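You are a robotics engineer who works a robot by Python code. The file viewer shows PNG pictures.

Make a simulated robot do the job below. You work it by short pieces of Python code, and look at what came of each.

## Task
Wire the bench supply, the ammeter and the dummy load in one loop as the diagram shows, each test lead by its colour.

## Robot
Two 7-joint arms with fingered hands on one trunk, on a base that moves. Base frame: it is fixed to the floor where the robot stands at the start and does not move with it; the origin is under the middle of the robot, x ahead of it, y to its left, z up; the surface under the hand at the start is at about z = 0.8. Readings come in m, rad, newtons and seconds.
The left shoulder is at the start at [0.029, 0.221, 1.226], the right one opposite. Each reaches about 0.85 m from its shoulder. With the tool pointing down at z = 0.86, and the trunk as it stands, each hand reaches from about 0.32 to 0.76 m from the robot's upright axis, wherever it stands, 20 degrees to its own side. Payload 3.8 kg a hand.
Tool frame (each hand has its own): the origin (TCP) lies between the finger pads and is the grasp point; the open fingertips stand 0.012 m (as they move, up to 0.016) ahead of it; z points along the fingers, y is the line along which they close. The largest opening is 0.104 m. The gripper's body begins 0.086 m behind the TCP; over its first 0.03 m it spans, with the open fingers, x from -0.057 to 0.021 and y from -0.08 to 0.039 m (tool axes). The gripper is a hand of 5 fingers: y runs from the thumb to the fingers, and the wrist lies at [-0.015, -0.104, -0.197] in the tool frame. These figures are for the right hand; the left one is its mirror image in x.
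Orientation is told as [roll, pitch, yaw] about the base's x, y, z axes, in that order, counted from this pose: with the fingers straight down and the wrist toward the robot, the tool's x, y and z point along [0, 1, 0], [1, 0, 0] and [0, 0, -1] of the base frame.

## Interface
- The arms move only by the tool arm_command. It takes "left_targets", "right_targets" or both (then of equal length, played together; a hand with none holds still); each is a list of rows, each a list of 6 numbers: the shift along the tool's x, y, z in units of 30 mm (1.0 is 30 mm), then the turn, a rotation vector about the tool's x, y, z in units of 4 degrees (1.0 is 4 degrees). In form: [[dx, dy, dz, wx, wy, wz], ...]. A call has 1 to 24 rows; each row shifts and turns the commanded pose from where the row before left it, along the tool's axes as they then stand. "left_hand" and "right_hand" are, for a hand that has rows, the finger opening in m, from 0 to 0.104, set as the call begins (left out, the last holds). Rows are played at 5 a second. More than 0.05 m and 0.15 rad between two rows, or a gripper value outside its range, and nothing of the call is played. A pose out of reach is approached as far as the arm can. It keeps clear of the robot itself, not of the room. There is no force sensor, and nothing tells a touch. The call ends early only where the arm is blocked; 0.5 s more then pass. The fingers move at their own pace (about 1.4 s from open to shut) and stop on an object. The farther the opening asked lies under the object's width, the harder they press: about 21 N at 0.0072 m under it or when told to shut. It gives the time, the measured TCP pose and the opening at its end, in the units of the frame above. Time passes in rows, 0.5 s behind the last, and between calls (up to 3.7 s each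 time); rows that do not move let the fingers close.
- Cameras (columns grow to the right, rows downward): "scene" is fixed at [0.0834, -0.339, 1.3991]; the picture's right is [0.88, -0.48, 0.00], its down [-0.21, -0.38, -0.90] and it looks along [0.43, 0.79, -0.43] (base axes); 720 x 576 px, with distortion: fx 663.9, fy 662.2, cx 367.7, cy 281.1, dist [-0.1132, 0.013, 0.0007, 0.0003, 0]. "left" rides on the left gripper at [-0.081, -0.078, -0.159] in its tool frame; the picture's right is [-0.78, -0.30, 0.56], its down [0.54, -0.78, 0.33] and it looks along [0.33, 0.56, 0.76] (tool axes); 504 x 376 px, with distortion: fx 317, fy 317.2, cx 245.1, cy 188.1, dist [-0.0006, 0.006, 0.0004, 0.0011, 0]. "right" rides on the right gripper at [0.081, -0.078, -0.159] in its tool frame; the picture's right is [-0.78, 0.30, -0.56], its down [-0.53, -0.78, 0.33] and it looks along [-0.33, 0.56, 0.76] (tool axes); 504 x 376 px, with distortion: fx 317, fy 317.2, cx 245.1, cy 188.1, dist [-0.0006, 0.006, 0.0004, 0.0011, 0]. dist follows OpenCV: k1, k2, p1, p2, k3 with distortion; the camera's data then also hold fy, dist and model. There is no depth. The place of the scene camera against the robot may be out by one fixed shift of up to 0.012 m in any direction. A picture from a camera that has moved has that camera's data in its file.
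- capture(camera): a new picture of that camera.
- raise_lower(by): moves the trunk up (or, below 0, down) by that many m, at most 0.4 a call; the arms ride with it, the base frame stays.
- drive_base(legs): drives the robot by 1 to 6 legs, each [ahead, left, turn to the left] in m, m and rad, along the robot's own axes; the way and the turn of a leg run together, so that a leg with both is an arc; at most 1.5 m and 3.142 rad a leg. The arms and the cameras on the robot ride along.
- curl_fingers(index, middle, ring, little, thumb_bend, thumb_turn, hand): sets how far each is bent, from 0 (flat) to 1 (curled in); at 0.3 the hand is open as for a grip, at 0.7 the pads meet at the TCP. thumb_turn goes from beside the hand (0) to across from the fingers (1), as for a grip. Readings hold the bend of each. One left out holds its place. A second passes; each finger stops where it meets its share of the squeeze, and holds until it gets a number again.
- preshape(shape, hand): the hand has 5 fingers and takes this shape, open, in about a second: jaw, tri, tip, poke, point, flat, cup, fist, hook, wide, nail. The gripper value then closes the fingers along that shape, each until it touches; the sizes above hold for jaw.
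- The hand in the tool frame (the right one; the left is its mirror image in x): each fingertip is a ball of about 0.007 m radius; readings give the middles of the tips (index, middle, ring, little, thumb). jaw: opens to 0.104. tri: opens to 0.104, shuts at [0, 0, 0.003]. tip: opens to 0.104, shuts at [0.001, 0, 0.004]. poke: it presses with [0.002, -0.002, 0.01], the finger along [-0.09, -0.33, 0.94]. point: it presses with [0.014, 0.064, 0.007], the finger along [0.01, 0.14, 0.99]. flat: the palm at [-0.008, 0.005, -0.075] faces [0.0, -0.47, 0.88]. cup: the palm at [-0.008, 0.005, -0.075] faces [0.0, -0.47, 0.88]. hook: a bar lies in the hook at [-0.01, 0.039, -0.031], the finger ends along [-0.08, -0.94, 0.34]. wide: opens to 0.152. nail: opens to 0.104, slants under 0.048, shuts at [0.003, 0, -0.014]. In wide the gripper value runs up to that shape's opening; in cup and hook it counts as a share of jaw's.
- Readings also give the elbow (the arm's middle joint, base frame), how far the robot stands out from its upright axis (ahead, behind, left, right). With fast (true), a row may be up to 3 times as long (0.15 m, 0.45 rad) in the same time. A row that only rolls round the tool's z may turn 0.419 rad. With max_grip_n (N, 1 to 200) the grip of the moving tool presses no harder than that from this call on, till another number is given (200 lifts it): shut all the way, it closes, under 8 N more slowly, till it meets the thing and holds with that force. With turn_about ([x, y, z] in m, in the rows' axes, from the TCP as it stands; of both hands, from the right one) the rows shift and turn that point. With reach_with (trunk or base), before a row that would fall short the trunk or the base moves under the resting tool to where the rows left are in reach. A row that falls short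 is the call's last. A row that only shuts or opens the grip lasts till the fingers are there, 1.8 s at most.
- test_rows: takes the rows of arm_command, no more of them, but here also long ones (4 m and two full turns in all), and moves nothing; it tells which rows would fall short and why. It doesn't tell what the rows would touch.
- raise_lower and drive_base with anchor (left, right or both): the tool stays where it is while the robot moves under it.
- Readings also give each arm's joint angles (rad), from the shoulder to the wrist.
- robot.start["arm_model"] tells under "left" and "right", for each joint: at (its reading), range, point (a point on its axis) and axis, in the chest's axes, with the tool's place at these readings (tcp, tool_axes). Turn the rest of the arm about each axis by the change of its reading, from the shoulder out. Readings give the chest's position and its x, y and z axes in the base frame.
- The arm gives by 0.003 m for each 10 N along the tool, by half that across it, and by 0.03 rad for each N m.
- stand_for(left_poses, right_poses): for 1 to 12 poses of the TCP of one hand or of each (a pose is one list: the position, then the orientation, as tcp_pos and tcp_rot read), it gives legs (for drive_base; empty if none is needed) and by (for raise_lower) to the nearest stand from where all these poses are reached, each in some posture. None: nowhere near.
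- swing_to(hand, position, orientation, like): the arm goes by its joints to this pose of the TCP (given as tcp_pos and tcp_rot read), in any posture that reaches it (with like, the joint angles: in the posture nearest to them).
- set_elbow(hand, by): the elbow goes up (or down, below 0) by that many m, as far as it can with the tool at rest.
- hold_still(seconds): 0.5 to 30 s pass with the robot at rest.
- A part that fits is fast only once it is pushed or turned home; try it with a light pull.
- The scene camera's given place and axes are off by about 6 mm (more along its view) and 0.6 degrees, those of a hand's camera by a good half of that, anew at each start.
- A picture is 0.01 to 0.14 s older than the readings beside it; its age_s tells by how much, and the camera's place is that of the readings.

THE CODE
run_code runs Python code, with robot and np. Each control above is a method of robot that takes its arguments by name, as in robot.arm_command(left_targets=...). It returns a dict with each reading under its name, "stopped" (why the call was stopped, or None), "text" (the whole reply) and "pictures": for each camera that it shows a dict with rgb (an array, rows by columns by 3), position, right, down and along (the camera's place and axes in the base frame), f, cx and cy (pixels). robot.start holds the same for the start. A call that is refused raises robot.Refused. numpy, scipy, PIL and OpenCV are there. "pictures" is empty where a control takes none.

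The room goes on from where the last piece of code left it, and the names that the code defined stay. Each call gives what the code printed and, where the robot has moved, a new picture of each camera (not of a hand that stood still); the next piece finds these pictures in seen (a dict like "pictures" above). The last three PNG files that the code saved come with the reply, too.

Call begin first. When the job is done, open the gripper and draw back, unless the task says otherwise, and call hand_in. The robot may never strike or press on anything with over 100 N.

Request:
begin()

```text
The code runs in /workdir/runs/start0.
time: 0.0
left_tcp_pos: [0.3515, 0.4819, 1.1271]
left_tcp_rot: [0.0, 0.001, 0.001]
left_width: 0.1038
left_shape: jaw
left_bend: [0.3, 0.3, 0.3, 0.3, 0.3, 0.97]
left_fingertips: [[-0.0064, 0.0584, 0.003], [0.0104, 0.0591, 0.004], [0.0279, 0.0595, -0.0007], [0.0425, 0.0572, -0.019], [-0.0005, -0.0594, 0.0023]]
left_joint angles: [-0.232, 1.038, 0.997, 2.084, 1.299, -1.703, 0.052]
left_elbow: [0.0074, 0.4883, 1.0993]
right_tcp_pos: [0.4782, 0.0096, 1.1612]
right_tcp_rot: [-0.001, 0.0, -0.002]
right_width: 0.1038
right_shape: jaw
right_bend: [0.3, 0.3, 0.3, 0.3, 0.3, 0.97]
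right_fingertips: [[0.0057, 0.0585, 0.0028], [-0.0114, 0.0583, 0.0045], [-0.0283, 0.0596, -0.0001], [-0.0427, 0.0574, -0.0192], [0.0, -0.0588, 0.0023]]
right_joint angles: [1.562, 0.353, -1.108, 1.822, -2.203, 1.857, -1.927]
right_elbow: [0.3138, -0.2985, 1.2162]
trunk travel left (down, up): [-0.3, 0.156]
robot x, y, heading: [0.0025, -0.0029, -0.004]
stands out: [0.555, 0.316, 0.546, 0.364]
chest position: [-0.0104, 0.0003, 1.2289]
chest axes: [[0.9978, 0.0, -0.066], [0.0, 1.0, -0.0001], [0.066, 0.0001, 0.9978]]
at 0 s; pictures: scene, right, left
```

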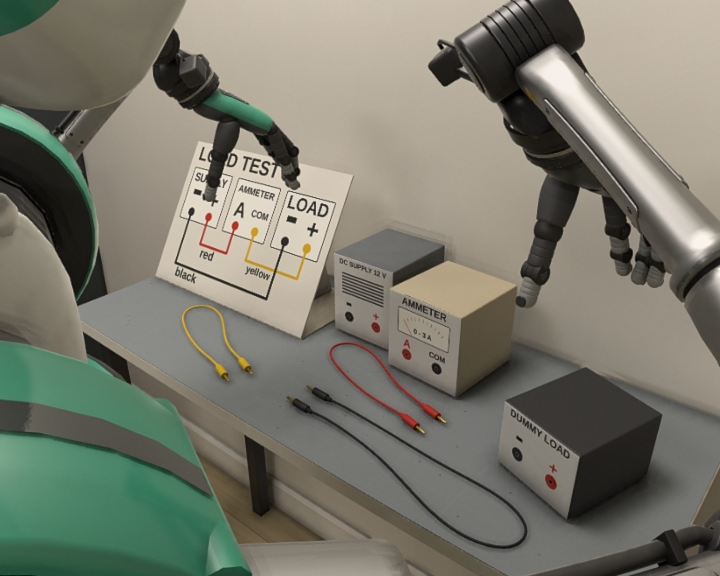

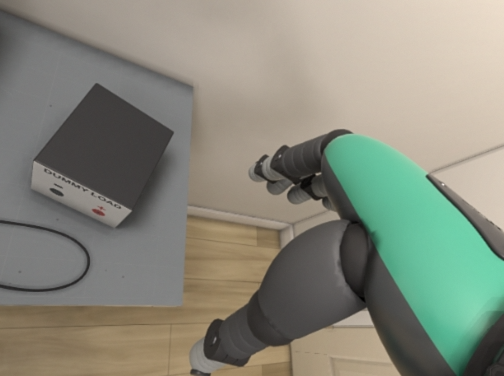

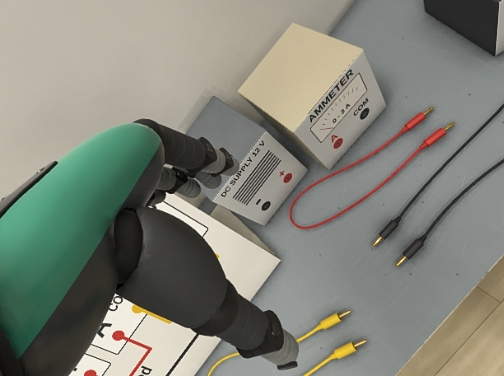

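```python
import pprint, os
from PIL import Image
print(os.getcwd())
for k,v in robot.start.items():
    if k=='pictures':
        for c,p in v.items():
            print(c,{a:(b if a!='rgb' else b.shape) for a,b in p.items()})
    else:
        pprint.pprint({k:v})
im=Image.fromarray(robot.start['pictures']['scene']['rgb'])
im.crop((150,120,450,420)).resize((1200,1200),Image.LANCZOS).save('a.png')
im.crop((270,220,690,576)).resize((1260,1068),Image.LANCZOS).save('b.png')
Image.fromarray(robot.start['pictures']['left']['rgb']).resize((1512,1128),Image.LANCZOS).save('c.png')
```

```text
'left_tcp_rot: [0.0, 0.001, 0.001]\n'
         'left_width: 0.1038\n'
         'left_shape: jaw\n'
         'left_bend: [0.3, 0.3, 0.3, 0.3, 0.3, 0.97]\n'
         'left_fingertips: [[-0.0064, 0.0584, 0.003], [0.0104, 0.0591, 0.004], '
         '[0.0279, 0.0595, -0.0007], [0.0425, 0.0572, -0.019], [-0.0005, '
         '-0.0594, 0.0023]]\n'
         'left_joint angles: [-0.232, 1.038, 0.997, 2.084, 1.299, -1.703, '
         '0.052]\n'
         'left_elbow: [0.0074, 0.4883, 1.0993]\n'
         'right_tcp_pos: [0.4782, 0.0096, 1.1612]\n'
         'right_tcp_rot: [-0.001, 0.0, -0.002]\n'
         'right_width: 0.1038\n'
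         'right_shape: jaw\n'
         'right_bend: [0.3, 0.3, 0.3, 0.3, 0.3, 0.97]\n'
         'right_fingertips: [[0.0057, 0.0585, 0.0028], [-0.0114, 0.0583, '
         '0.0045], [-0.0283, 0.0596, -0.0001], [-0.0427, 0.0574, -0.0192], '
         '[0.0, -0.0588, 0.0023]]\n'
         'right_joint angles: [1.562, 0.353, -1.108, 1.822, -2.203, 1.857, '
         '-1.927]\n'
         'right_elbow: [0.3138, -0.2985, 1.2162]\n'
         'trunk travel left (down, up): [-0.3, 0.156]\n'
         'robot x, y, heading: [0.0025, -0.0029, -0.004]\n'
         'stands out: [0.555, 0.316, 0.546, 0.364]\n'
         'chest position: [-0.0104, 0.0003, 1.2289]\n'
         'chest axes: [[0.9978, 0.0, -0.066], [0.0, 1.0, -0.0001], [0.066, '
         '0.0001, 0.9978]]'}
{'time': 0.0}
{'left_tcp_pos': [0.3515, 0.4819, 1.1271]}
{'left_tcp_rot': [0.0, 0.001, 0.001]}
{'left_width': 0.1038}
{'left_shape': 'jaw'}
{'left_bend': [0.3, 0.3, 0.3, 0.3, 0.3, 0.97]}
{'left_fingertips': [[-0.0064, 0.0584, 0.003],
                     [0.0104, 0.0591, 0.004],
                     [0.0279, 0.0595, -0.0007],
                     [0.0425, 0.0572, -0.019],
                     [-0.0005, -0.0594, 0.0023]]}
{'left_joint angles': [-0.232, 1.038, 0.997, 2.084, 1.299, -1.703, 0.052]}
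{'left_elbow': [0.0074, 0.4883, 1.0993]}
{'right_tcp_pos': [0.4782, 0.0096, 1.1612]}
{'right_tcp_rot': [-0.001, 0.0, -0.002]}
{'right_width': 0.1038}
{'right_shape': 'jaw'}
{'right_bend': [0.3, 0.3, 0.3, 0.3, 0.3, 0.97]}
{'right_fingertips': [[0.0057, 0.0585, 0.0028],
                      [-0.0114, 0.0583, 0.0045],
                      [-0.0283, 0.0596, -0.0001],
                      [-0.0427, 0.0574, -0.0192],
                      [0.0, -0.0588, 0.0023]]}
{'right_joint angles': [1.562, 0.353, -1.108, 1.822, -2.203, 1.857, -1.927]}
{'right_elbow': [0.3138, -0.2985, 1.2162]}
{'trunk travel left (down, up)': [-0.3, 0.156]}
{'robot x, y, heading': [0.0025, -0.0029, -0.004]}
{'stands out': [0.555, 0.316, 0.546, 0.364]}
{'chest position': [-0.0104, 0.0003, 1.2289]}
{'chest axes': [[0.9978, 0.0, -0.066],
                [0.0, 1.0, -0.0001],
                [0.066, 0.0001, 0.9978]]}
scene {'position': array([ 0.0834, -0.339 ,  1.3991]), 'right': array([ 0.8772, -0.4801,  0.    ]), 'down': array([-0.2066, -0.3774, -0.9027]), 'along': array([ 0.4334,  0.7918, -0.4303]), 'f': 663.9, 'cx': 367.7, 'cy': 281.1, 'fy': 662.2, 'dist': array([-0.1132,  0.013 ,  0.0007,  0.0003,  0.    ]), 'model': 'radial', 'age_s': 0.098, 'rgb': (576, 720, 3)}
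right {'position': array([0.3999, 0.0913, 1.3219]), 'right': array([ 0.2975, -0.7761,  0.5561]), 'down': array([-0.777 , -0.5353, -0.3314]), 'along': array([ 0.5548, -0.3335, -0.7622]), 'f': 317.0, 'cx': 245.1, 'cy': 188.1, 'fy': 317.2, 'dist': array([-0.0006,  0.006 ,  0.0004,  0.0011,  0.    ]), 'model': 'radial', 'age_s': 0.094, 'rgb': (376, 504, 3)}
left {'position': array([0.2728, 0.4004, 1.2881]), 'right': array([-0.298 , -0.7764, -0.5555]), 'down': array([-0.7763,  0.5357, -0.3321]), 'along': array([ 0.5554,  0.3323, -0.7623]), 'f': 317.0, 'cx': 245.1, 'cy': 188.1, 'fy': 317.2, 'dist': array([-0.0006,  0.006 ,  0.0004,  0.0011,  0.    ]), 'model': 'radial', 'age_s': 0.073, 'rgb': (376, 504, 3)}
{'arm_model': {'left': {'at': [-0.23265,
                               1.03812,
                               0.99711,
                               2.08445,
                               1.29887,
                               -1.70414,
                               0.05201],
                        'axis': [[0.0, -1.0, -0.0001],
                                 [0.9731, 0.0, -0.2303],
                                 [0.117, -0.8615, 0.4941],
                                 [0.7097, -0.2755, -0.6484],
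                                 [-0.6626, 0.0519, -0.7472],
                                 [-0.0401, -0.9986, -0.0338],
                                 [-0.6532, 0.0006, 0.7572]],
                        'point': [[0.0398, 0.1519, 0.0003],
                                  [0.0398, 0.2209, 0.0003],
                                  [0.0295, 0.2964, -0.043],
                                  [0.0262, 0.4851, -0.1269],
                                  [0.1028, 0.5081, -0.0528],
                                  [0.2506, 0.4965, 0.1139],
                                  [0.2865, 0.4965, 0.0722]],
                        'range': [[-1.15192, 2.96706],
                                  [-0.40143, 2.56563],
                                  [-2.56563, 2.56563],
                                  [0.03491, 2.51327],
                                  [-2.86234, 2.86234],
                                  [-2.00713, 2.00713],
                                  [-3.00197, 3.00197]],
                        'slides': [False,
                                   False,
                                   False,
                                   False,
                                   False,
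                                   False,
                                   False],
                        'tcp': [0.3678, 0.4814, -0.0761],
                        'tool_axes': [[0.0007, 1.0, -0.0002],
                                      [0.9978, -0.0007, 0.066],
                                      [0.066, -0.0002, -0.9978]]},
               'right': {'at': [1.56155,
                                0.35291,
                                -1.10759,
                                1.82212,
                                -2.20261,
                                1.85616,
                                -1.92754],
                         'axis': [[0.0, -1.0, -0.0001],
                                  [-0.009, 0.0001, -1.0],
                                  [0.9383, -0.3456, -0.0085],
                                  [-0.1464, -0.4194, 0.8959],
                                  [0.07, 0.899, 0.4323],
                                  [-0.7098, 0.3494, -0.6116],
                                  [0.6529, 0.0002, -0.7575]],
                         'point': [[0.0398, -0.1522, 0.0002],
                                   [0.0398, -0.2213, 0.0002],
                                   [0.122, -0.2515, -0.0005],
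                                   [0.3231, -0.2973, 0.0109],
                                   [0.3596, -0.2067, 0.0593],
                                   [0.3752, -0.0062, 0.1557],
                                   [0.4111, -0.0062, 0.114]],
                         'range': [[-1.15192, 2.96706],
                                   [-0.40143, 2.56563],
                                   [-2.56563, 2.56563],
                                   [0.03491, 2.51327],
                                   [-2.86234, 2.86234],
                                   [-2.00713, 2.00713],
                                   [-3.00197, 3.00197]],
                         'slides': [False,
                                    False,
                                    False,
                                    False,
                                    False,
                                    False,
                                    False],
                         'tcp': [0.4923, 0.0088, -0.0343],
                         'tool_axes': [[-0.0001, 1.0, 0.0002],
                                       [0.9979, 0.0001, 0.0655],
                                       [0.0655, 0.0002, -0.9979]]}}}
at 0 s; pictures: a.png, b.png, c.png
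```

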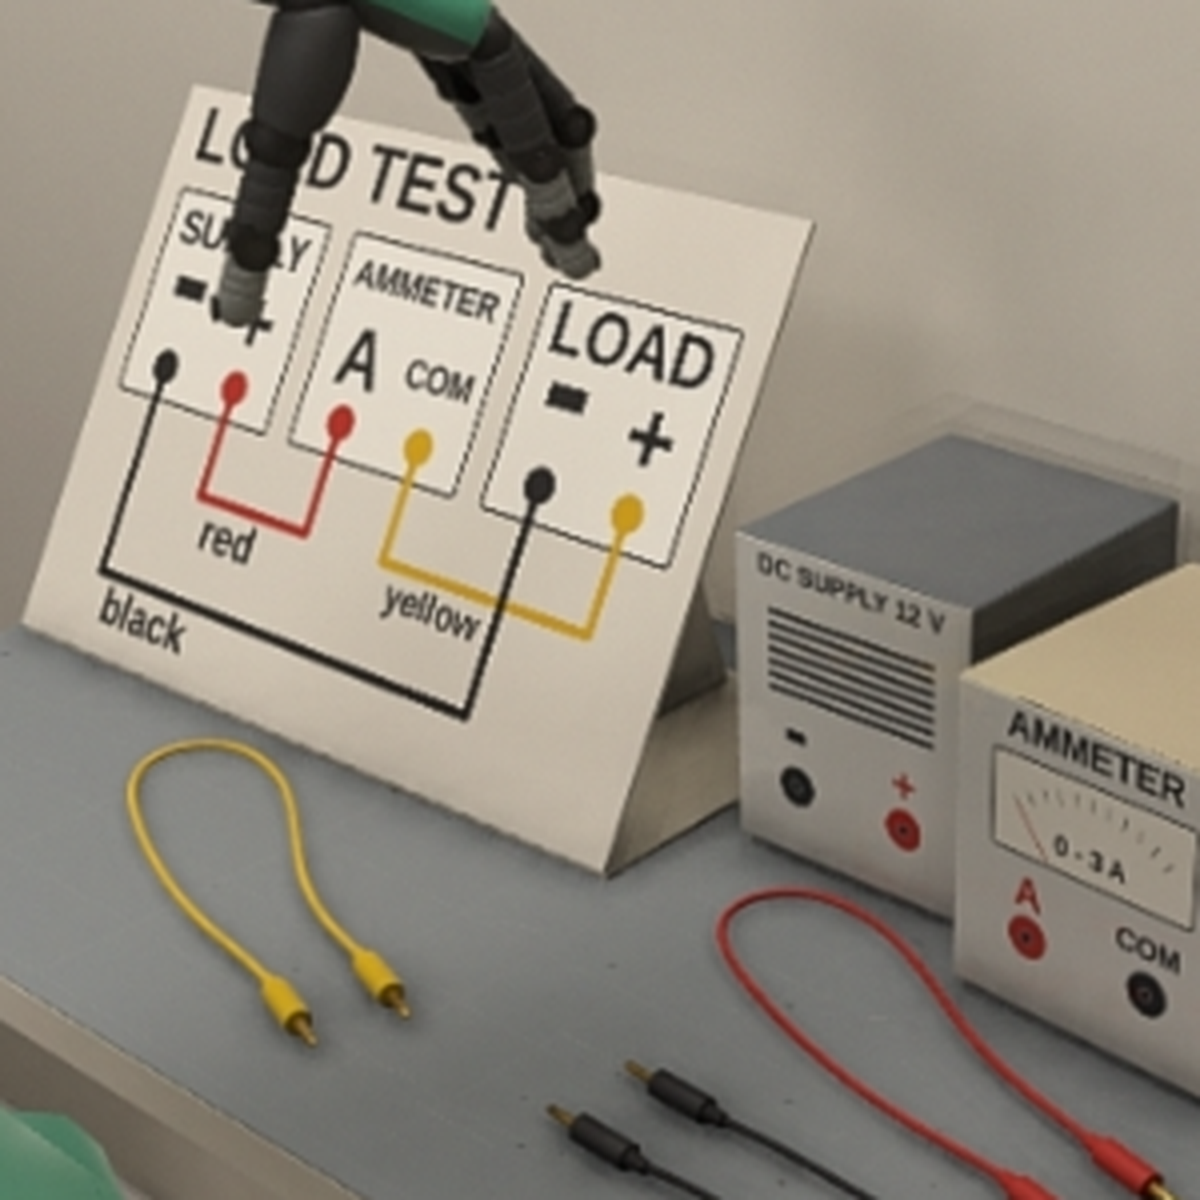

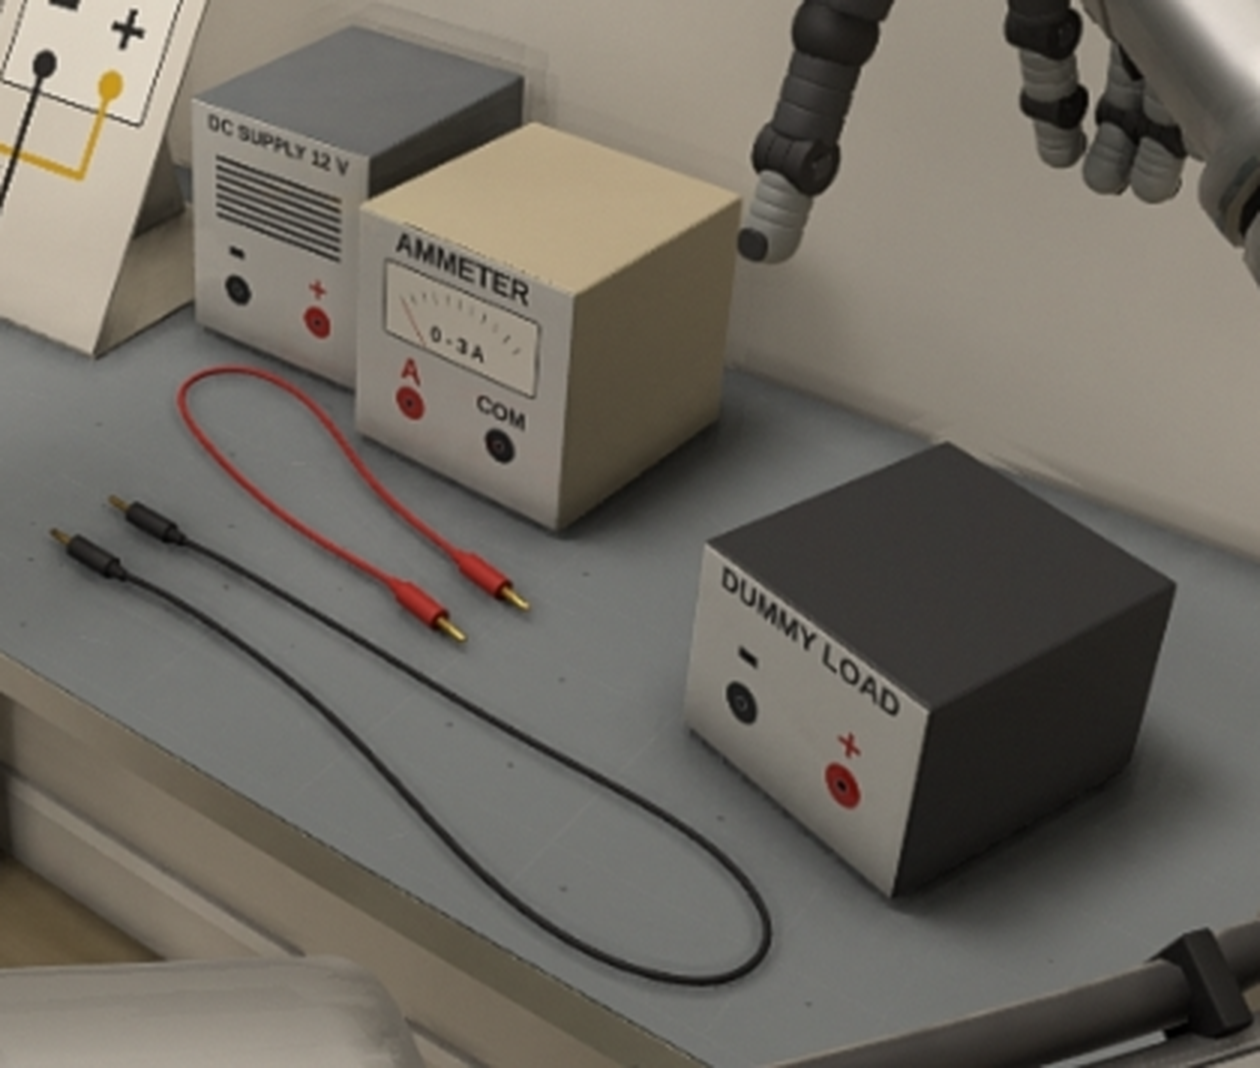

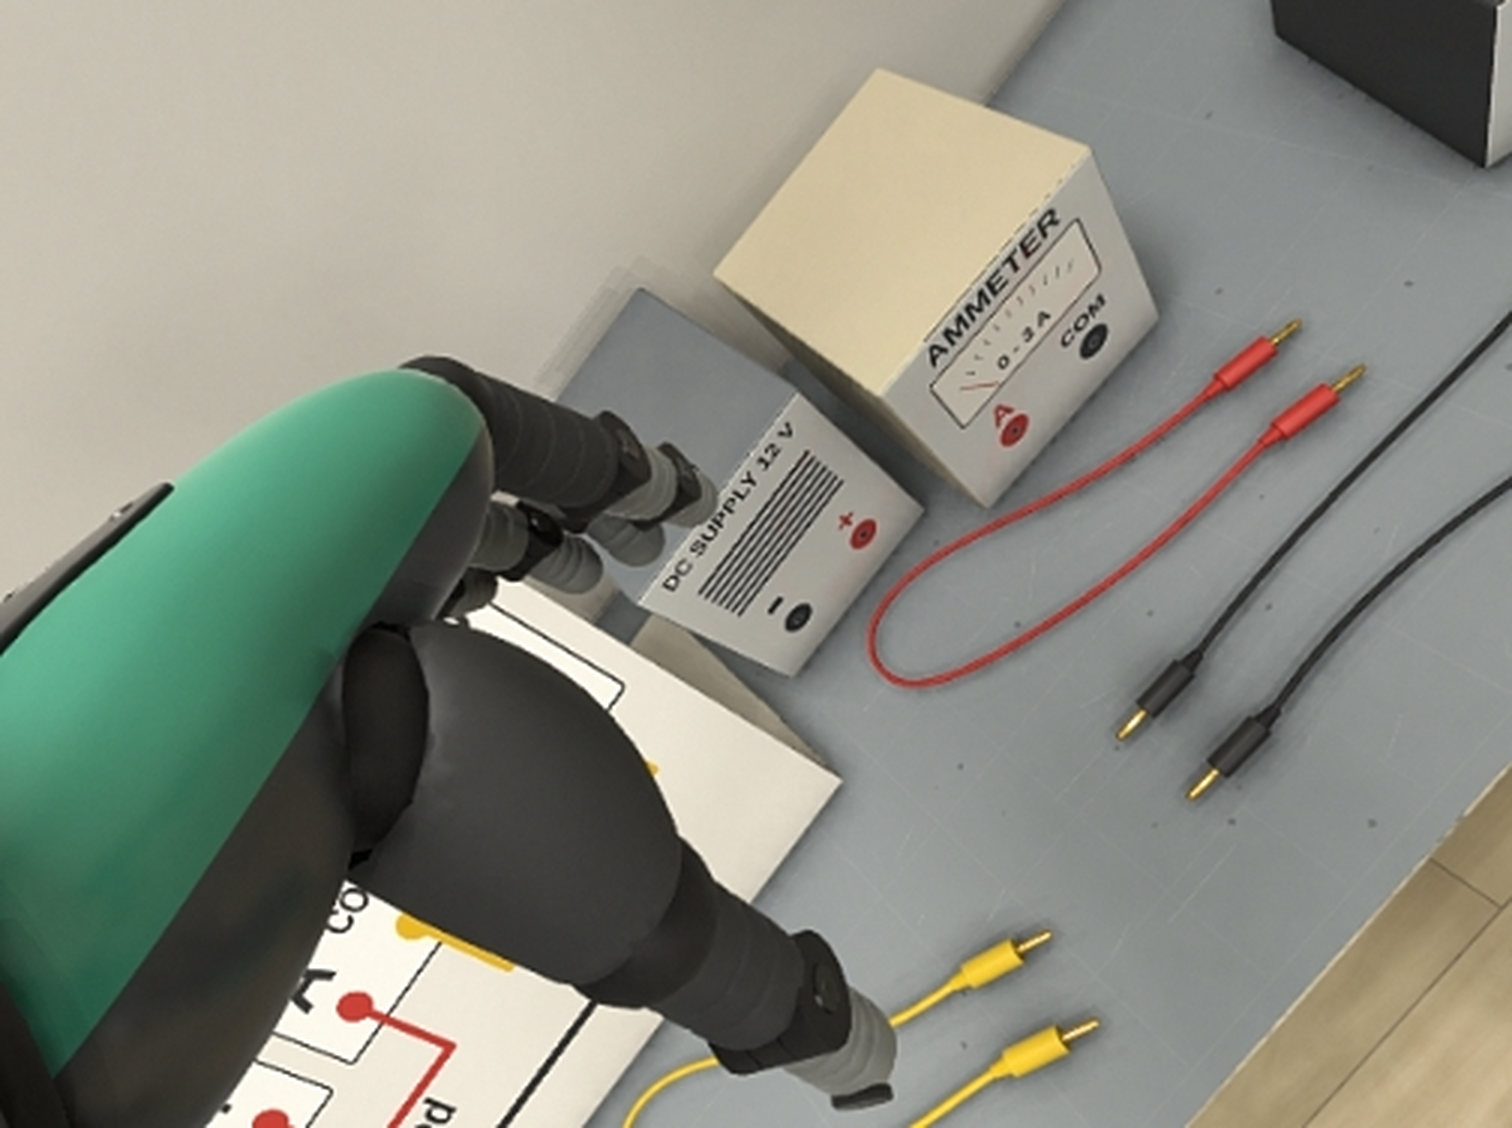

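```python
import cv2, json
from scipy.spatial.transform import Rotation as Rot
from scipy.optimize import least_squares
from PIL import ImageDraw
np.set_printoptions(precision=4,suppress=True,linewidth=160)
R0=np.array([[0,1,0],[1,0,0],[0,0,-1.]]).T
def rpy2R(r): return Rot.from_euler('xyz',r).as_matrix()@R0
def R2rpy(R): return Rot.from_matrix(R@R0.T).as_euler('xyz')
def Kof(p): return np.array([[p['f'],0,p['cx']],[0,p.get('fy',p['f']),p['cy']],[0,0,1.]])
def Rc(p): 
    M=np.array([p['right'],p['down'],p['along']]).T
    u,s,vt=np.linalg.svd(M); return u@vt
def ray(p,uv):
    n=cv2.undistortPoints(np.array([[uv]],float),Kof(p),np.array(p['dist'],float))[0,0]
    d=Rc(p)@np.array([n[0],n[1],1.]); return np.array(p['position'],float),d/np.linalg.norm(d)
def proj(p,X):
    X=np.atleast_2d(np.array(X,float)); Xc=(X-p['position'])@Rc(p)
    uv,_=cv2.projectPoints(Xc,np.zeros(3),np.zeros(3),Kof(p),np.array(p['dist'],float))
    return uv[:,0] if len(X)>1 else uv[0,0]
def tri(*obs):
    A=np.zeros((3,3));b=np.zeros(3);rs=[]
    for p,uv in obs:
        o,d=ray(p,uv);M=np.eye(3)-np.outer(d,d);A+=M;b+=M@o;rs.append((o,M))
    X=np.linalg.solve(A,b)
    return X,np.array([np.linalg.norm(M@(X-o)) for o,M in rs])
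def onz(p,uv,z):
    o,d=ray(p,uv);return o+d*(z-o[2])/d[2]
S0=robot.start['pictures']
sc,L0,Rr0=S0['scene'],S0['left'],S0['right']
def b_(x,y): return (270+x/3-0.5,220+y/3-0.5)
def a_(x,y): return (150+x/4-0.5,120+y/4-0.5)
def c_(x,y): return (x/3-0.5,y/3-0.5)
pts={'S-':(b_(238,290),c_(797,616)),'S+':(b_(317,322),c_(863,534)),'A':(b_(410,402),c_(1014,430)),'COM':(b_(499,445),c_(1094,342)),
'amTL':(b_(360,207),c_(881,396)),'amTR':(b_(577,295),c_(1090,148)),'amBR':(b_(558,530),c_(1158,318)),'amBL':(b_(356,428),c_(985,508)),
'amTLb':(b_(540,123),c_(714,273)),'amTRb':(b_(742,195),c_(879,68)),
'suTL':(b_(192,99),c_(636,600)),'suTR':(b_(370,157),c_(800,392)),'suBL':(b_(197,324),c_(792,675)),
'r1tip':(b_(528,607),c_(1300,323)),'r2tip':(b_(465,639),c_(1364,368)),'k1tip':(b_(110,498),c_(1119,738)),'k2tip':(b_(52,533),c_(1190,797)),
'y1tip':(a_(407,1015),c_(1051,936)),'y2tip':(a_(314,1043),c_(1098,1023)),'sign':(a_(607,877),c_(843,780))}
for k,(s,l) in pts.items():
    print(k,*tri((sc,s),(L0,l)))
for k,(s,l) in {'L-':(b_(741,702),(57,191)),'L+':(b_(842,786),(98,211.5)),'ldTL':(b_(707,545),(33,160)),'ldTR':(b_(932,711),(132,209)),'ldBR':(b_(893,897),(116,227))}.items():
    print(k,*tri((sc,s),(Rr0,l)))
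```

```text
S- [0.5425 0.5694 0.846 ] [0.0007 0.0007]
S+ [0.5638 0.5136 0.8464] [0.0007 0.0007]
A [0.565  0.4154 0.8466] [0.0004 0.0004]
COM [0.5829 0.3584 0.8465] [0.0003 0.0003]
amTL [0.5542 0.4519 0.9476] [0.0006 0.0006]
amTR [0.5976 0.3216 0.9476] [0.0003 0.0003]
amBR [0.5967 0.3226 0.8116] [0.0003 0.0003]
amBL [0.5544 0.4525 0.813 ] [0.0004 0.0004]
amTLb [0.6998 0.4993 0.9453] [0.0013 0.0013]
amTRb [0.7376 0.3681 0.9478] [0. 0.]
suTL [0.5314 0.601  0.9575] [0.0002 0.0002]
suTR [0.5773 0.4822 0.958 ] [0.0013 0.0013]
suBL [0.5304 0.6    0.8115] [0.0005 0.0005]
r1tip [0.546  0.2762 0.8131] [0.0005 0.0005]
r2tip [0.5068 0.2705 0.8131] [0.0003 0.0003]
k1tip [0.4079 0.4535 0.8143] [0.0011 0.0011]
k2tip [0.3703 0.4401 0.8136] [0.0008 0.0008]
y1tip [0.3432 0.5251 0.8155] [0.002 0.002]
y2tip [0.3041 0.523  0.8159] [0.002 0.002]
sign [0.4601 0.5951 0.8097] [0.0022 0.0022]
L- [0.5617 0.1444 0.8455] [0.0006 0.0006]
L+ [0.5649 0.0853 0.8438] [0.0007 0.0007]
ldTL [0.5618 0.1785 0.9051] [0.002 0.002]
ldTR [0.5691 0.0521 0.9051] [0.0007 0.0007]
ldBR [0.5673 0.0504 0.8119] [0.0002 0.0002]
at 0 s; pictures: none, as the robot has not moved
```

```python
import time,datetime
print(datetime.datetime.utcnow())
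for n,uv in {'frontL':(79,323),'backL':(158,279),'front1':(270,437),'front2':(505,574),'back':(690,408)}.items(): print(n,onz(sc,uv,0.809))
for n,uv in {'frontR':(183,305),'backR':(193,86),'front':(2,305),'back':(2,8)}.items(): print(n,onz(Rr0,uv,0.809))
for n,uv in {'r1back':c_(1215,388),'r1front':c_(1274,344),'r1tip':c_(1300,323),'r2back':c_(1275,432),'r2front':c_(1335,389),'r2tip':c_(1364,368),'k1back':c_(1189,667),'k1front':c_(1144,711),'k1tip':c_(1119,738),'k2back':c_(1265,722),'k2front':c_(1217,769),'k2tip':c_(1190,797),'y1back':c_(964,978),'y1front':c_(1018,948),'y1tip':c_(1051,936),'y2back':c_(1006,1063),'y2front':c_(1064,1036),'y2tip':c_(1098,1023)}.items(): print(n,onz(L0,uv,0.8145))
last=robot.start
def show(r,h):
    print(r['time'],r.get('stopped'),h,r[h+'_tcp_pos'],r[h+'_tcp_rot'],r[h+'_width'],r[h+'_shape'],r[h+'_bend']);print('   tips',r[h+'_fingertips'])
ims=[]
for s in ['tri','tip','nail']:
    r=robot.preshape(shape=s,hand='right');show(r,'right')
    for w in [0.03,0.012]:
        r=robot.arm_command(right_targets=[[0]*6]*6,right_hand=w);show(r,'right')
    ims.append((r['pictures']['scene']['rgb'][60:360,460:720],r['pictures']['right']['rgb']))
print(r['text'])
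Image.fromarray(np.hstack([i[0] for i in ims])).resize((1560,600),Image.LANCZOS).save('a.png')
Image.fromarray(np.hstack([i[1] for i in ims])).save('b.png')
```

```text
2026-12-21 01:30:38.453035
frontL [0.1193 0.8459 0.809 ]
backL [0.2957 0.9681 0.809 ]
front1 [0.3161 0.3691 0.809 ]
front2 [0.4527 0.025  0.809 ]
back [0.8901 0.1232 0.809 ]
frontR [ 0.5084 -0.1041  0.809 ]
backR [0.9191 0.0684 0.809 ]
front [0.4159 0.1166 0.809 ]
back [0.7933 0.3807 0.809 ]
r1back [0.5392 0.3243 0.8145]
r1front [0.5425 0.2913 0.8145]
r1tip [0.5446 0.2767 0.8145]
r2back [0.5011 0.317  0.8145]
r2front [0.5042 0.2857 0.8145]
r2tip [0.5057 0.271  0.8145]
k1back [0.4208 0.4096 0.8145]
k1front [0.4125 0.4374 0.8145]
k1tip [0.4067 0.4537 0.8145]
k2back [0.3837 0.3961 0.8145]
k2front [0.3749 0.4239 0.8145]
k2tip [0.3693 0.4402 0.8145]
y1back [0.3405 0.5732 0.8145]
y1front [0.3426 0.5426 0.8145]
y1tip [0.3414 0.5258 0.8145]
y2back [0.3016 0.5706 0.8145]
y2front [0.3026 0.5404 0.8145]
y2tip [0.3022 0.5239 0.8145]
0.9 None right [0.4781, 0.0096, 1.1612] [-0.001, 0.0, -0.002] 0.102 tri [0.31, 0.3, 0.92, 0.92, 0.3, 0.97]
   tips [[0.0089, 0.0586, 0.0033], [-0.0092, 0.0589, 0.0048], [-0.0251, -0.008, -0.0501], [-0.0373, -0.0094, -0.0563], [0.0, -0.0588, 0.0023]]
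3.5 None right [0.4782, 0.0096, 1.1612] [-0.001, 0.0, -0.002] 0.0295 tri [0.58, 0.58, 0.95, 0.96, 0.59, 1.0]
   tips [[0.0086, 0.0221, 0.004], [-0.0083, 0.0219, 0.0038], [-0.0247, -0.007, -0.055], [-0.0361, -0.0083, -0.0614], [0.0001, -0.0226, 0.0029]]
5.5 None right [0.4782, 0.0096, 1.1612] [-0.001, 0.0, -0.002] 0.0109 tri [0.65, 0.66, 0.95, 0.96, 0.66, 1.0]
   tips [[0.0089, 0.0135, 0.0041], [-0.0099, 0.0124, 0.0036], [-0.0247, -0.007, -0.055], [-0.0361, -0.0083, -0.0614], [-0.0008, -0.014, 0.0032]]
Traceback (most recent call last):
  File "code3", line 15, in <module>
    ims.append((r['pictures']['scene']['rgb'][60:360,460:720],r['pictures']['right']['rgb']))
                ~~~~~~~~~~~~~^^^^^^^^^
KeyError: 'scene'
at 5 s; pictures: scene, right
```

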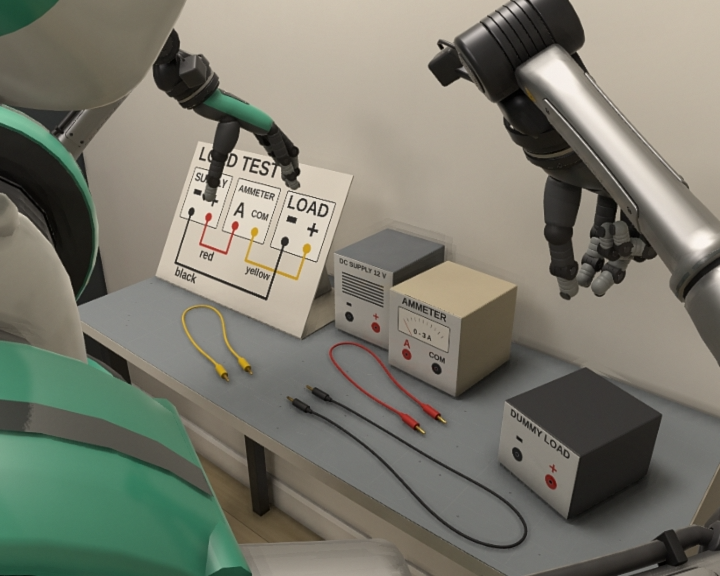

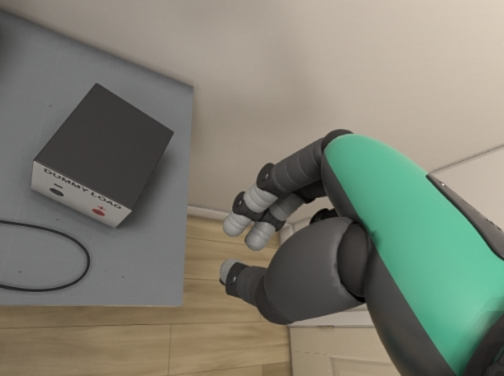

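```python
print(r['pictures'].keys()); print(r['text'])
def cap(c): return robot.capture(camera=c)['pictures'][c]
ims=[(cap('scene')['rgb'][100:330,500:700],cap('right')['rgb'])]
for s in ['tip','nail']:
    r=robot.preshape(shape=s,hand='right');show(r,'right')
    for w in [0.03,0.012]:
        r=robot.arm_command(right_targets=[[0]*6]*6,right_hand=w);show(r,'right')
    ims.append((cap('scene')['rgb'][100:330,500:700],cap('right')['rgb']))
Image.fromarray(np.hstack([i[0] for i in ims])).resize((1800,690),Image.LANCZOS).save('a.png')
Image.fromarray(np.hstack([i[1][100:376,150:400] for i in ims])).resize((1875,690),Image.LANCZOS).save('b.png')
```

```text
dict_keys([])
time: 5.5
left_tcp_pos: [0.3515, 0.4819, 1.1271]
left_tcp_rot: [0.0, 0.001, 0.001]
left_width: 0.1038
left_shape: jaw
left_bend: [0.3, 0.3, 0.3, 0.3, 0.3, 0.97]
left_fingertips: [[-0.0064, 0.0584, 0.003], [0.0104, 0.0591, 0.004], [0.0279, 0.0595, -0.0007], [0.0425, 0.0572, -0.019], [-0.0005, -0.0594, 0.0023]]
left_joint angles: [-0.232, 1.038, 0.997, 2.084, 1.299, -1.703, 0.052]
left_elbow: [0.0074, 0.4883, 1.0993]
right_tcp_pos: [0.4782, 0.0096, 1.1612]
right_tcp_rot: [-0.001, 0.0, -0.002]
right_width: 0.0109
right_shape: tri
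right_bend: [0.65, 0.66, 0.95, 0.96, 0.66, 1.0]
right_fingertips: [[0.0089, 0.0135, 0.0041], [-0.0099, 0.0124, 0.0036], [-0.0247, -0.007, -0.055], [-0.0361, -0.0083, -0.0614], [-0.0008, -0.014, 0.0032]]
right_joint angles: [1.562, 0.353, -1.108, 1.822, -2.203, 1.857, -1.927]
right_elbow: [0.3138, -0.2985, 1.2162]
right joints allow a turn about the tool's z of: [1.92, -0.873]
trunk travel left (down, up): [-0.3, 0.156]
robot x, y, heading: [0.0025, -0.0029, -0.004]
stands out: [0.531, 0.316, 0.546, 0.364]
chest position: [-0.0104, 0.0002, 1.2289]
chest axes: [[0.9978, 0.0, -0.066], [0.0, 1.0, -0.0001], [0.066, 0.0001, 0.9978]]
6.3 None right [0.4782, 0.0096, 1.1612] [-0.001, 0.0, -0.002] 0.0937 tip [0.32, 0.91, 0.95, 0.96, 0.33, 0.98]
   tips [[0.0013, 0.0572, 0.0035], [-0.0095, -0.0035, -0.0439], [-0.0247, -0.007, -0.055], [-0.0361, -0.0083, -0.0614], [0.0, -0.0582, 0.0023]]
9.4 None right [0.4782, 0.0096, 1.1612] [-0.001, 0.0, -0.002] 0.0284 tip [0.58, 0.93, 0.95, 0.96, 0.59, 1.0]
   tips [[-0.0002, 0.0218, 0.0048], [-0.0096, -0.0038, -0.0474], [-0.0251, -0.0071, -0.056], [-0.0372, -0.0081, -0.0623], [-0.0001, -0.0228, 0.0031]]
11.6 None right [0.4782, 0.0096, 1.1612] [-0.001, 0.0, -0.002] 0.0102 tip [0.65, 0.93, 0.95, 0.96, 0.66, 1.0]
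   tips [[0.0014, 0.0124, 0.0043], [-0.0096, -0.0038, -0.0474], [-0.0248, -0.0081, -0.0553], [-0.0372, -0.0081, -0.0623], [-0.0001, -0.0141, 0.0025]]
12.5 None right [0.4782, 0.0096, 1.1612] [-0.001, 0.0, -0.002] 0.0984 nail [0.31, 0.93, 0.95, 0.96, 0.33, 0.98]
   tips [[-0.0002, 0.0588, 0.0031], [-0.0096, -0.0038, -0.0474], [-0.0248, -0.0081, -0.0553], [-0.0372, -0.0081, -0.0623], [0.0003, -0.0583, 0.0019]]
15.3 None right [0.4782, 0.0096, 1.1612] [-0.001, 0.0, -0.002] 0.0305 nail [0.7, 0.93, 0.95, 0.96, 0.5, 1.0]
   tips [[0.0024, 0.0216, -0.0144], [-0.0096, -0.0038, -0.0474], [-0.0248, -0.0081, -0.0553], [-0.0372, -0.0081, -0.0623], [0.0025, -0.0228, -0.0153]]
17.5 None right [0.4782, 0.0096, 1.1612] [-0.001, 0.0, -0.002] 0.0121 nail [0.73, 0.93, 0.95, 0.96, 0.5, 1.0]
   tips [[0.0043, 0.0123, -0.0143], [-0.0096, -0.0038, -0.0474], [-0.0248, -0.0081, -0.0553], [-0.0372, -0.0081, -0.0623], [0.002, -0.0141, -0.0146]]
at 18 s; pictures: scene, a.png, b.png
```

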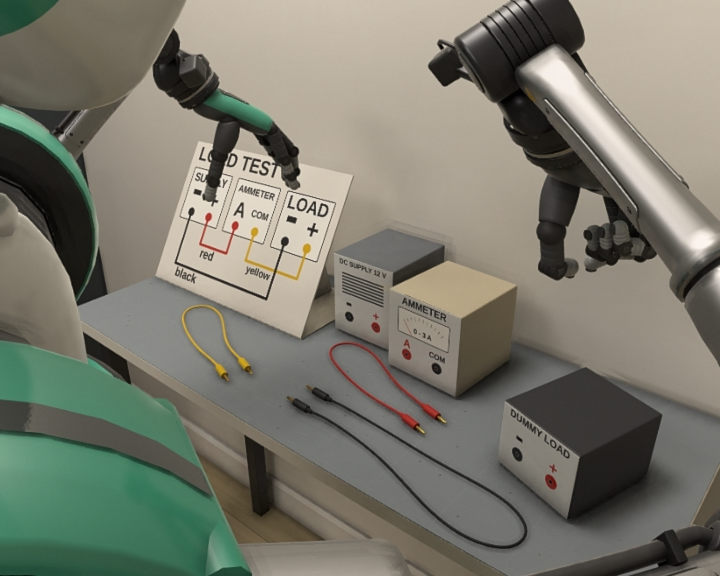

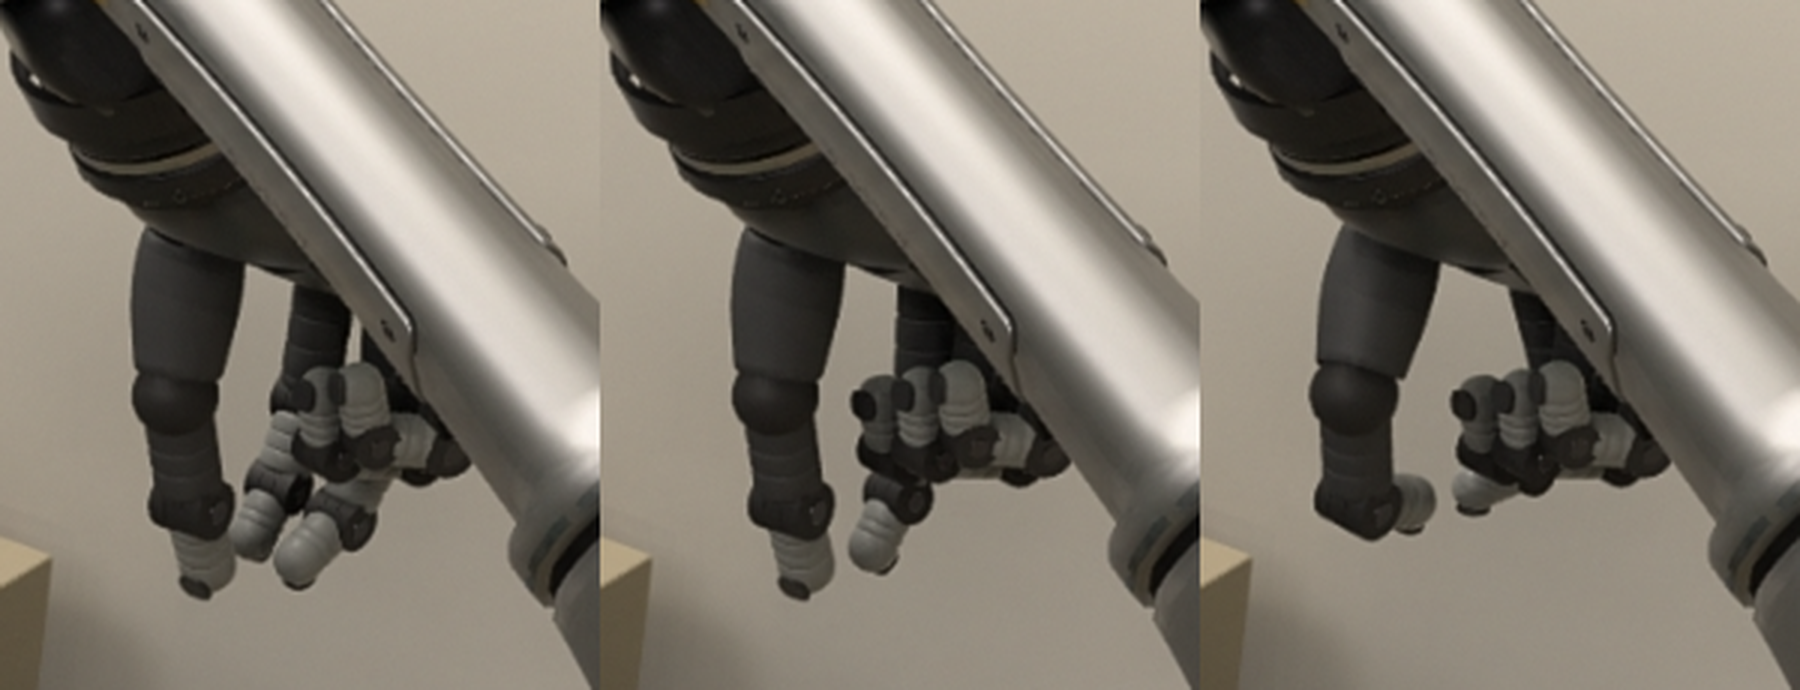

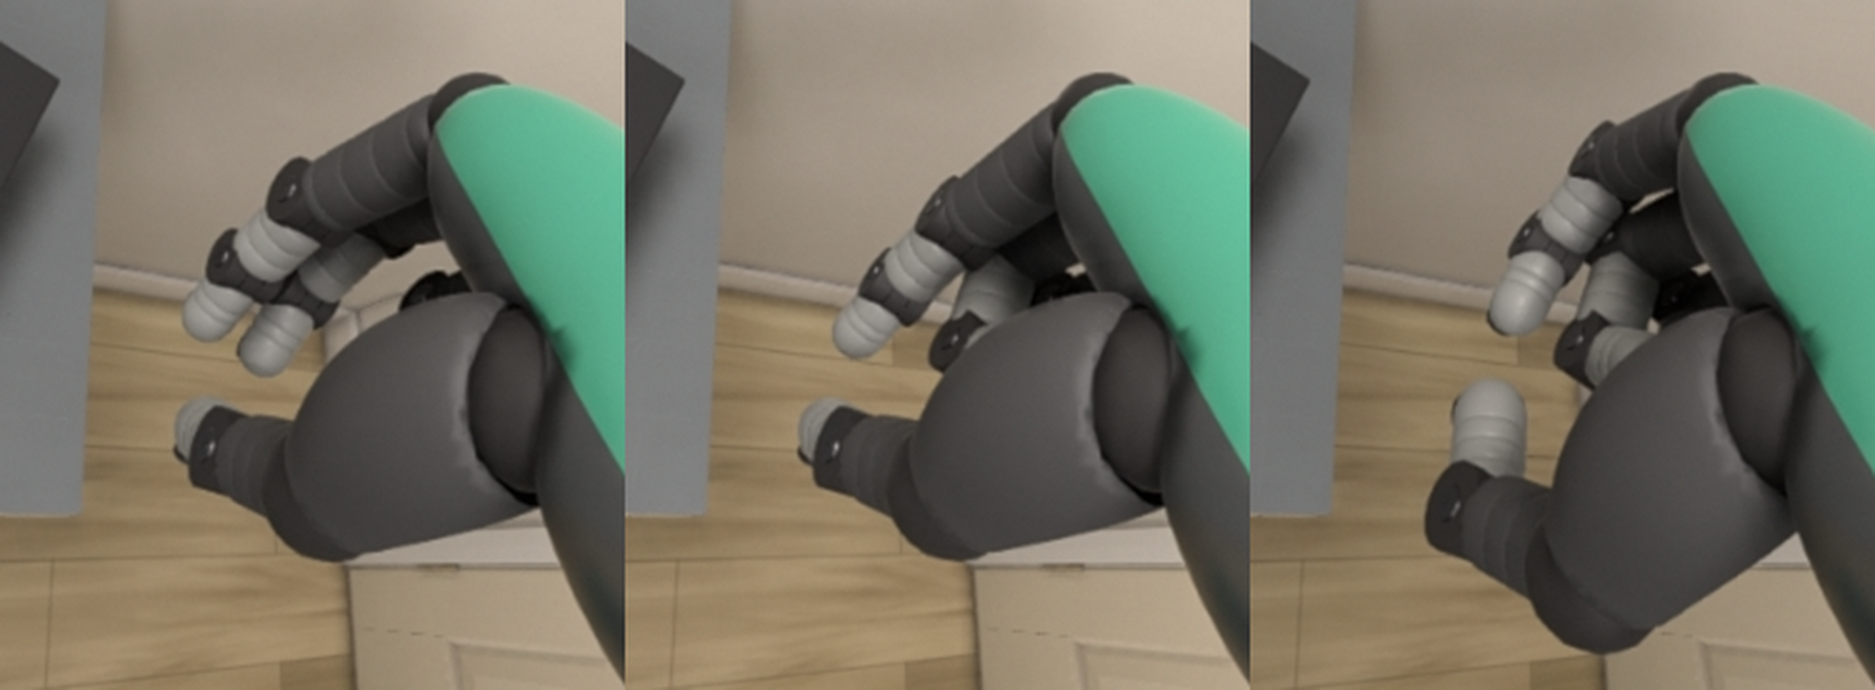

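```python
AM=robot.start['arm_model']
def fk(h,q,allp=False):
    m=AM[h];R=np.eye(3);t=np.zeros(3);P=[]
    for i in range(7):
        a=np.array(m['axis'][i]);a=a/np.linalg.norm(a);p=np.array(m['point'][i])
        P.append(R@p+t)
        Ri=Rot.from_rotvec(a*(q[i]-m['at'][i])).as_matrix()
        t=R@(p-Ri@p)+t;R=R@Ri
    T=np.array(m['tool_axes']).T;u,s,vt=np.linalg.svd(T);T=u@vt
    if allp: return R@np.array(m['tcp'])+t,R@T,np.array(P)
    return R@np.array(m['tcp'])+t,R@T
CP0=np.array([-0.0104,0.0003,1.2289]);CR0=np.array([[0.9978,0,-0.066],[0,1,0],[0.066,0,0.9978]]).T
def Rz(a): return Rot.from_euler('z',a).as_matrix()
def chest(b,dz=0): return Rz(b[2])@CP0+np.array([b[0],b[1],dz]),Rz(b[2])@CR0
def ik(h,pos,R,b,q0,dz=0):
    cp,cr=chest(b,dz);pc=cr.T@(np.array(pos)-cp);Rcn=cr.T@R
    rg=np.array(AM[h]['range']);mid=rg.mean(1);hw=(rg[:,1]-rg[:,0])/2
    def f(q):
        p,Rq=fk(h,q);return np.r_[(p-pc)*100,Rot.from_matrix(Rq@Rcn.T).as_rotvec()*30,0.3*((q-mid)/hw)**3]
    s=least_squares(f,np.clip(q0,rg[:,0]+.02,rg[:,1]-.02),bounds=(rg[:,0]+.01,rg[:,1]-.01))
    e=f(s.x);P=fk(h,s.x,True)[2]@cr.T+cp
    return s.x,np.linalg.norm(e[:3])/100,np.min(hw-abs(s.x-mid)),P
def plugR(h,az,tilt):
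    # tool rotation for a plug pointing along azimuth az (deg), hand leaning back by tilt (deg)
    a=np.radians(az);t=np.radians(tilt);d=np.array([np.cos(a),np.sin(a),0]);dn=np.array([0,0,-1.])
    z=dn*np.cos(t)+d*np.sin(t);fw=d*np.cos(t)-dn*np.sin(t)
    x=fw if h=='right' else -fw
    return np.array([x,np.cross(z,x),z]).T
G={'S-':([0.5425,0.5694,0.846],21.7),'S+':([0.5638,0.5136,0.846],21.7),'A':([0.565,0.4154,0.846],18.4),'COM':([0.5829,0.3584,0.846],18.4),'L-':([0.5617,0.1444,0.846],3.3),'L+':([0.5649,0.0853,0.846],3.3),
'r1':([0.541,0.308,0.82],-84),'r2':([0.5026,0.301,0.82],-84),'k1':([0.4166,0.4235,0.82],107),'k2':([0.379,0.41,0.82],107),'y1':([0.3415,0.558,0.82],-89),'y2':([0.302,0.555,0.82],-89)}
def chk(h,names,b,dz=0):
    print(h,b)
    for n in names:
        p,az=G[n];p=np.array(p)
        if n[0].isupper(): p=p-0.02*np.array([np.cos(np.radians(az)),np.sin(np.radians(az)),0])
        best=[]
        for q0 in ([AM[h]['at']]+[[-0.232,1.038,0.997,2.084,1.299,-1.703,0.052] if h=='left' else [-0.232,1.038,-0.997,2.084,-1.299,1.703,-0.052]]):
            q,e,mg,P=ik(h,p,plugR(h,az,8),b,np.array(q0),dz)
            best.append((round(e,3),-mg,q,P))
        e,mg,q,P=min(best,key=lambda x:x[:2])
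        print('  ',n,e,round(-mg,2),q.round(2),'elbow',P[3].round(2),'wrist',P[5].round(2))
chk('left',['r1','r2','y1','y2','S+','A','COM','L+'],(0,0,0))
chk('left',['r1','r2','y1','y2','S+','A','COM','L+'],(0.05,0.0,0.39))
chk('right',['k1','k2','S-','L-'],(-0.02,0.35,0.2))
chk('right',['k1','k2','S-','L-'],(0,0,0))
print(robot.stand_for(left_poses=[list(G[n][0])+list(R2rpy(plugR('left',G[n][1],8))) for n in ['r1','r2','y1','y2','S+','A','COM','L+']]))
print(robot.stand_for(right_poses=[list(G[n][0])+list(R2rpy(plugR('right',G[n][1],8))) for n in ['k1','k2','S-','L-']]))
```

```text
left (0, 0, 0)
   r1 0.0 0.89 [ 0.58  1.01 -0.82  1.62  0.75 -0.8   0.76] elbow [0.13 0.46 1.08] wrist [0.43 0.34 1.01]
   r2 0.0 0.73 [ 0.47  1.1  -0.79  1.78  0.68 -0.79  0.88] elbow [0.11 0.47 1.1 ] wrist [0.39 0.33 1.01]
   y1 0.0 0.83 [-0.3   0.62  0.72  1.57  1.16 -1.18 -0.57] elbow [-0.03  0.41  1.01] wrist [0.24 0.6  1.01]
   y2 0.0 0.77 [-0.37  0.52  0.83  1.66  1.15 -1.24 -0.63] elbow [-0.06  0.38  1.  ] wrist [0.2  0.6  1.01]
   S+ 0.0 0.47 [ 0.81  0.07  0.5   0.98 -0.92 -1.5   1.53] elbow [0.25 0.26 1.03] wrist [0.54 0.39 1.04]
   A 0.0 0.33 [ 0.67 -0.01  0.24  1.18 -0.8  -1.67  1.61] elbow [0.22 0.23 1.  ] wrist [0.54 0.3  1.04]
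   COM 0.0 0.27 [ 0.72 -0.04  0.12  1.1  -0.77 -1.74  1.73] elbow [0.23 0.21 1.01] wrist [0.56 0.24 1.04]
   L+ 0.0 0.23 [ 1.35  0.09 -1.73  1.03  0.99 -1.78  2.67] elbow [0.31 0.22 1.14] wrist [ 0.51 -0.02  1.04]
left (0.05, 0.0, 0.39)
   r1 0.0 0.98 [ 0.82  0.58 -1.02  1.45  0.74 -0.88  0.53] elbow [0.11 0.42 1.05] wrist [0.43 0.34 1.01]
   r2 0.0 0.88 [ 0.74  0.68 -1.    1.63  0.68 -0.9   0.61] elbow [0.08 0.43 1.05] wrist [0.39 0.33 1.01]
   y1 0.0 1.05 [ 0.17  0.99 -0.18  1.46  1.41 -0.92 -0.47] elbow [-0.06  0.46  1.06] wrist [0.24 0.6  1.01]
   y2 0.0 0.94 [-0.06  0.99  0.03  1.57  1.41 -0.93 -0.5 ] elbow [-0.09  0.44  1.06] wrist [0.2  0.6  1.01]
   S+ 0.0 0.49 [ 1.2   0.23 -1.17  0.62  0.44 -1.52  2.04] elbow [0.23 0.35 1.11] wrist [0.54 0.39 1.04]
   A 0.0 0.36 [ 1.24  0.25 -1.45  0.91  0.66 -1.65  2.26] elbow [0.23 0.36 1.12] wrist [0.54 0.3  1.04]
   COM 0.0 0.34 [ 1.25  0.09 -1.47  0.8   0.67 -1.67  2.31] elbow [0.25 0.32 1.12] wrist [0.56 0.24 1.04]
   L+ 0.0 0.03 [ 1.18 -0.37 -1.56  0.76  0.63 -1.79  2.44] elbow [0.26 0.18 1.11] wrist [ 0.51 -0.02  1.04]
right (-0.02, 0.35, 0.2)
   k1 0.0 0.15 [ 1.27  0.61 -1.82  1.9  -2.72  1.05 -1.5 ] elbow [0.31 0.04 1.13] wrist [0.33 0.35 1.01]
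   k2 0.0 0.07 [ 1.24  0.67 -1.84  2.03 -2.79  1.12 -1.44] elbow [0.3  0.03 1.12] wrist [0.29 0.34 1.01]
   S- 0.034 0.01 [ 1.27 -0.39 -1.58  0.51 -2.41  1.63 -0.74] elbow [0.26 0.32 1.13] wrist [0.42 0.6  1.05]
   L- 0.0 0.42 [ 1.54  0.73 -1.99  1.52 -2.08  1.59 -0.46] elbow [0.32 0.01 1.19] wrist [0.49 0.25 1.04]
right (0, 0, 0)
   k1 0.089 0.01 [ 0.99 -0.39 -1.57  0.98  0.31 -0.94  1.39] elbow [ 0.24 -0.08  1.07] wrist [0.31 0.23 1.01]
   k2 0.073 0.01 [ 0.93 -0.39 -1.57  1.05  0.25 -1.02  1.41] elbow [ 0.23 -0.08  1.06] wrist [0.28 0.24 1.01]
   S- 0.286 0.01 [ 1.18 -0.39 -1.57  0.98 -2.52  1.33 -0.56] elbow [ 0.26 -0.08  1.11] wrist [0.35 0.23 1.07]
   L- 0.05 0.01 [ 1.25 -0.39 -1.57  0.63 -2.36  1.73 -0.54] elbow [ 0.27 -0.08  1.13] wrist [0.45 0.18 1.06]
{'stopped': None, 'text': 'legs: []\nby: -0.3', 'legs': [], 'by': -0.3, 'pictures': {}}
{'stopped': None, 'text': 'legs: [[0.0, 0.6, 0.0], [0.0, 0.0, 0.262]]\nby: 0.0', 'legs': [[0.0, 0.6, 0.0], [0.0, 0.0, 0.262]], 'by': 0.0, 'pictures': {}}
at 18 s; pictures: scene
```

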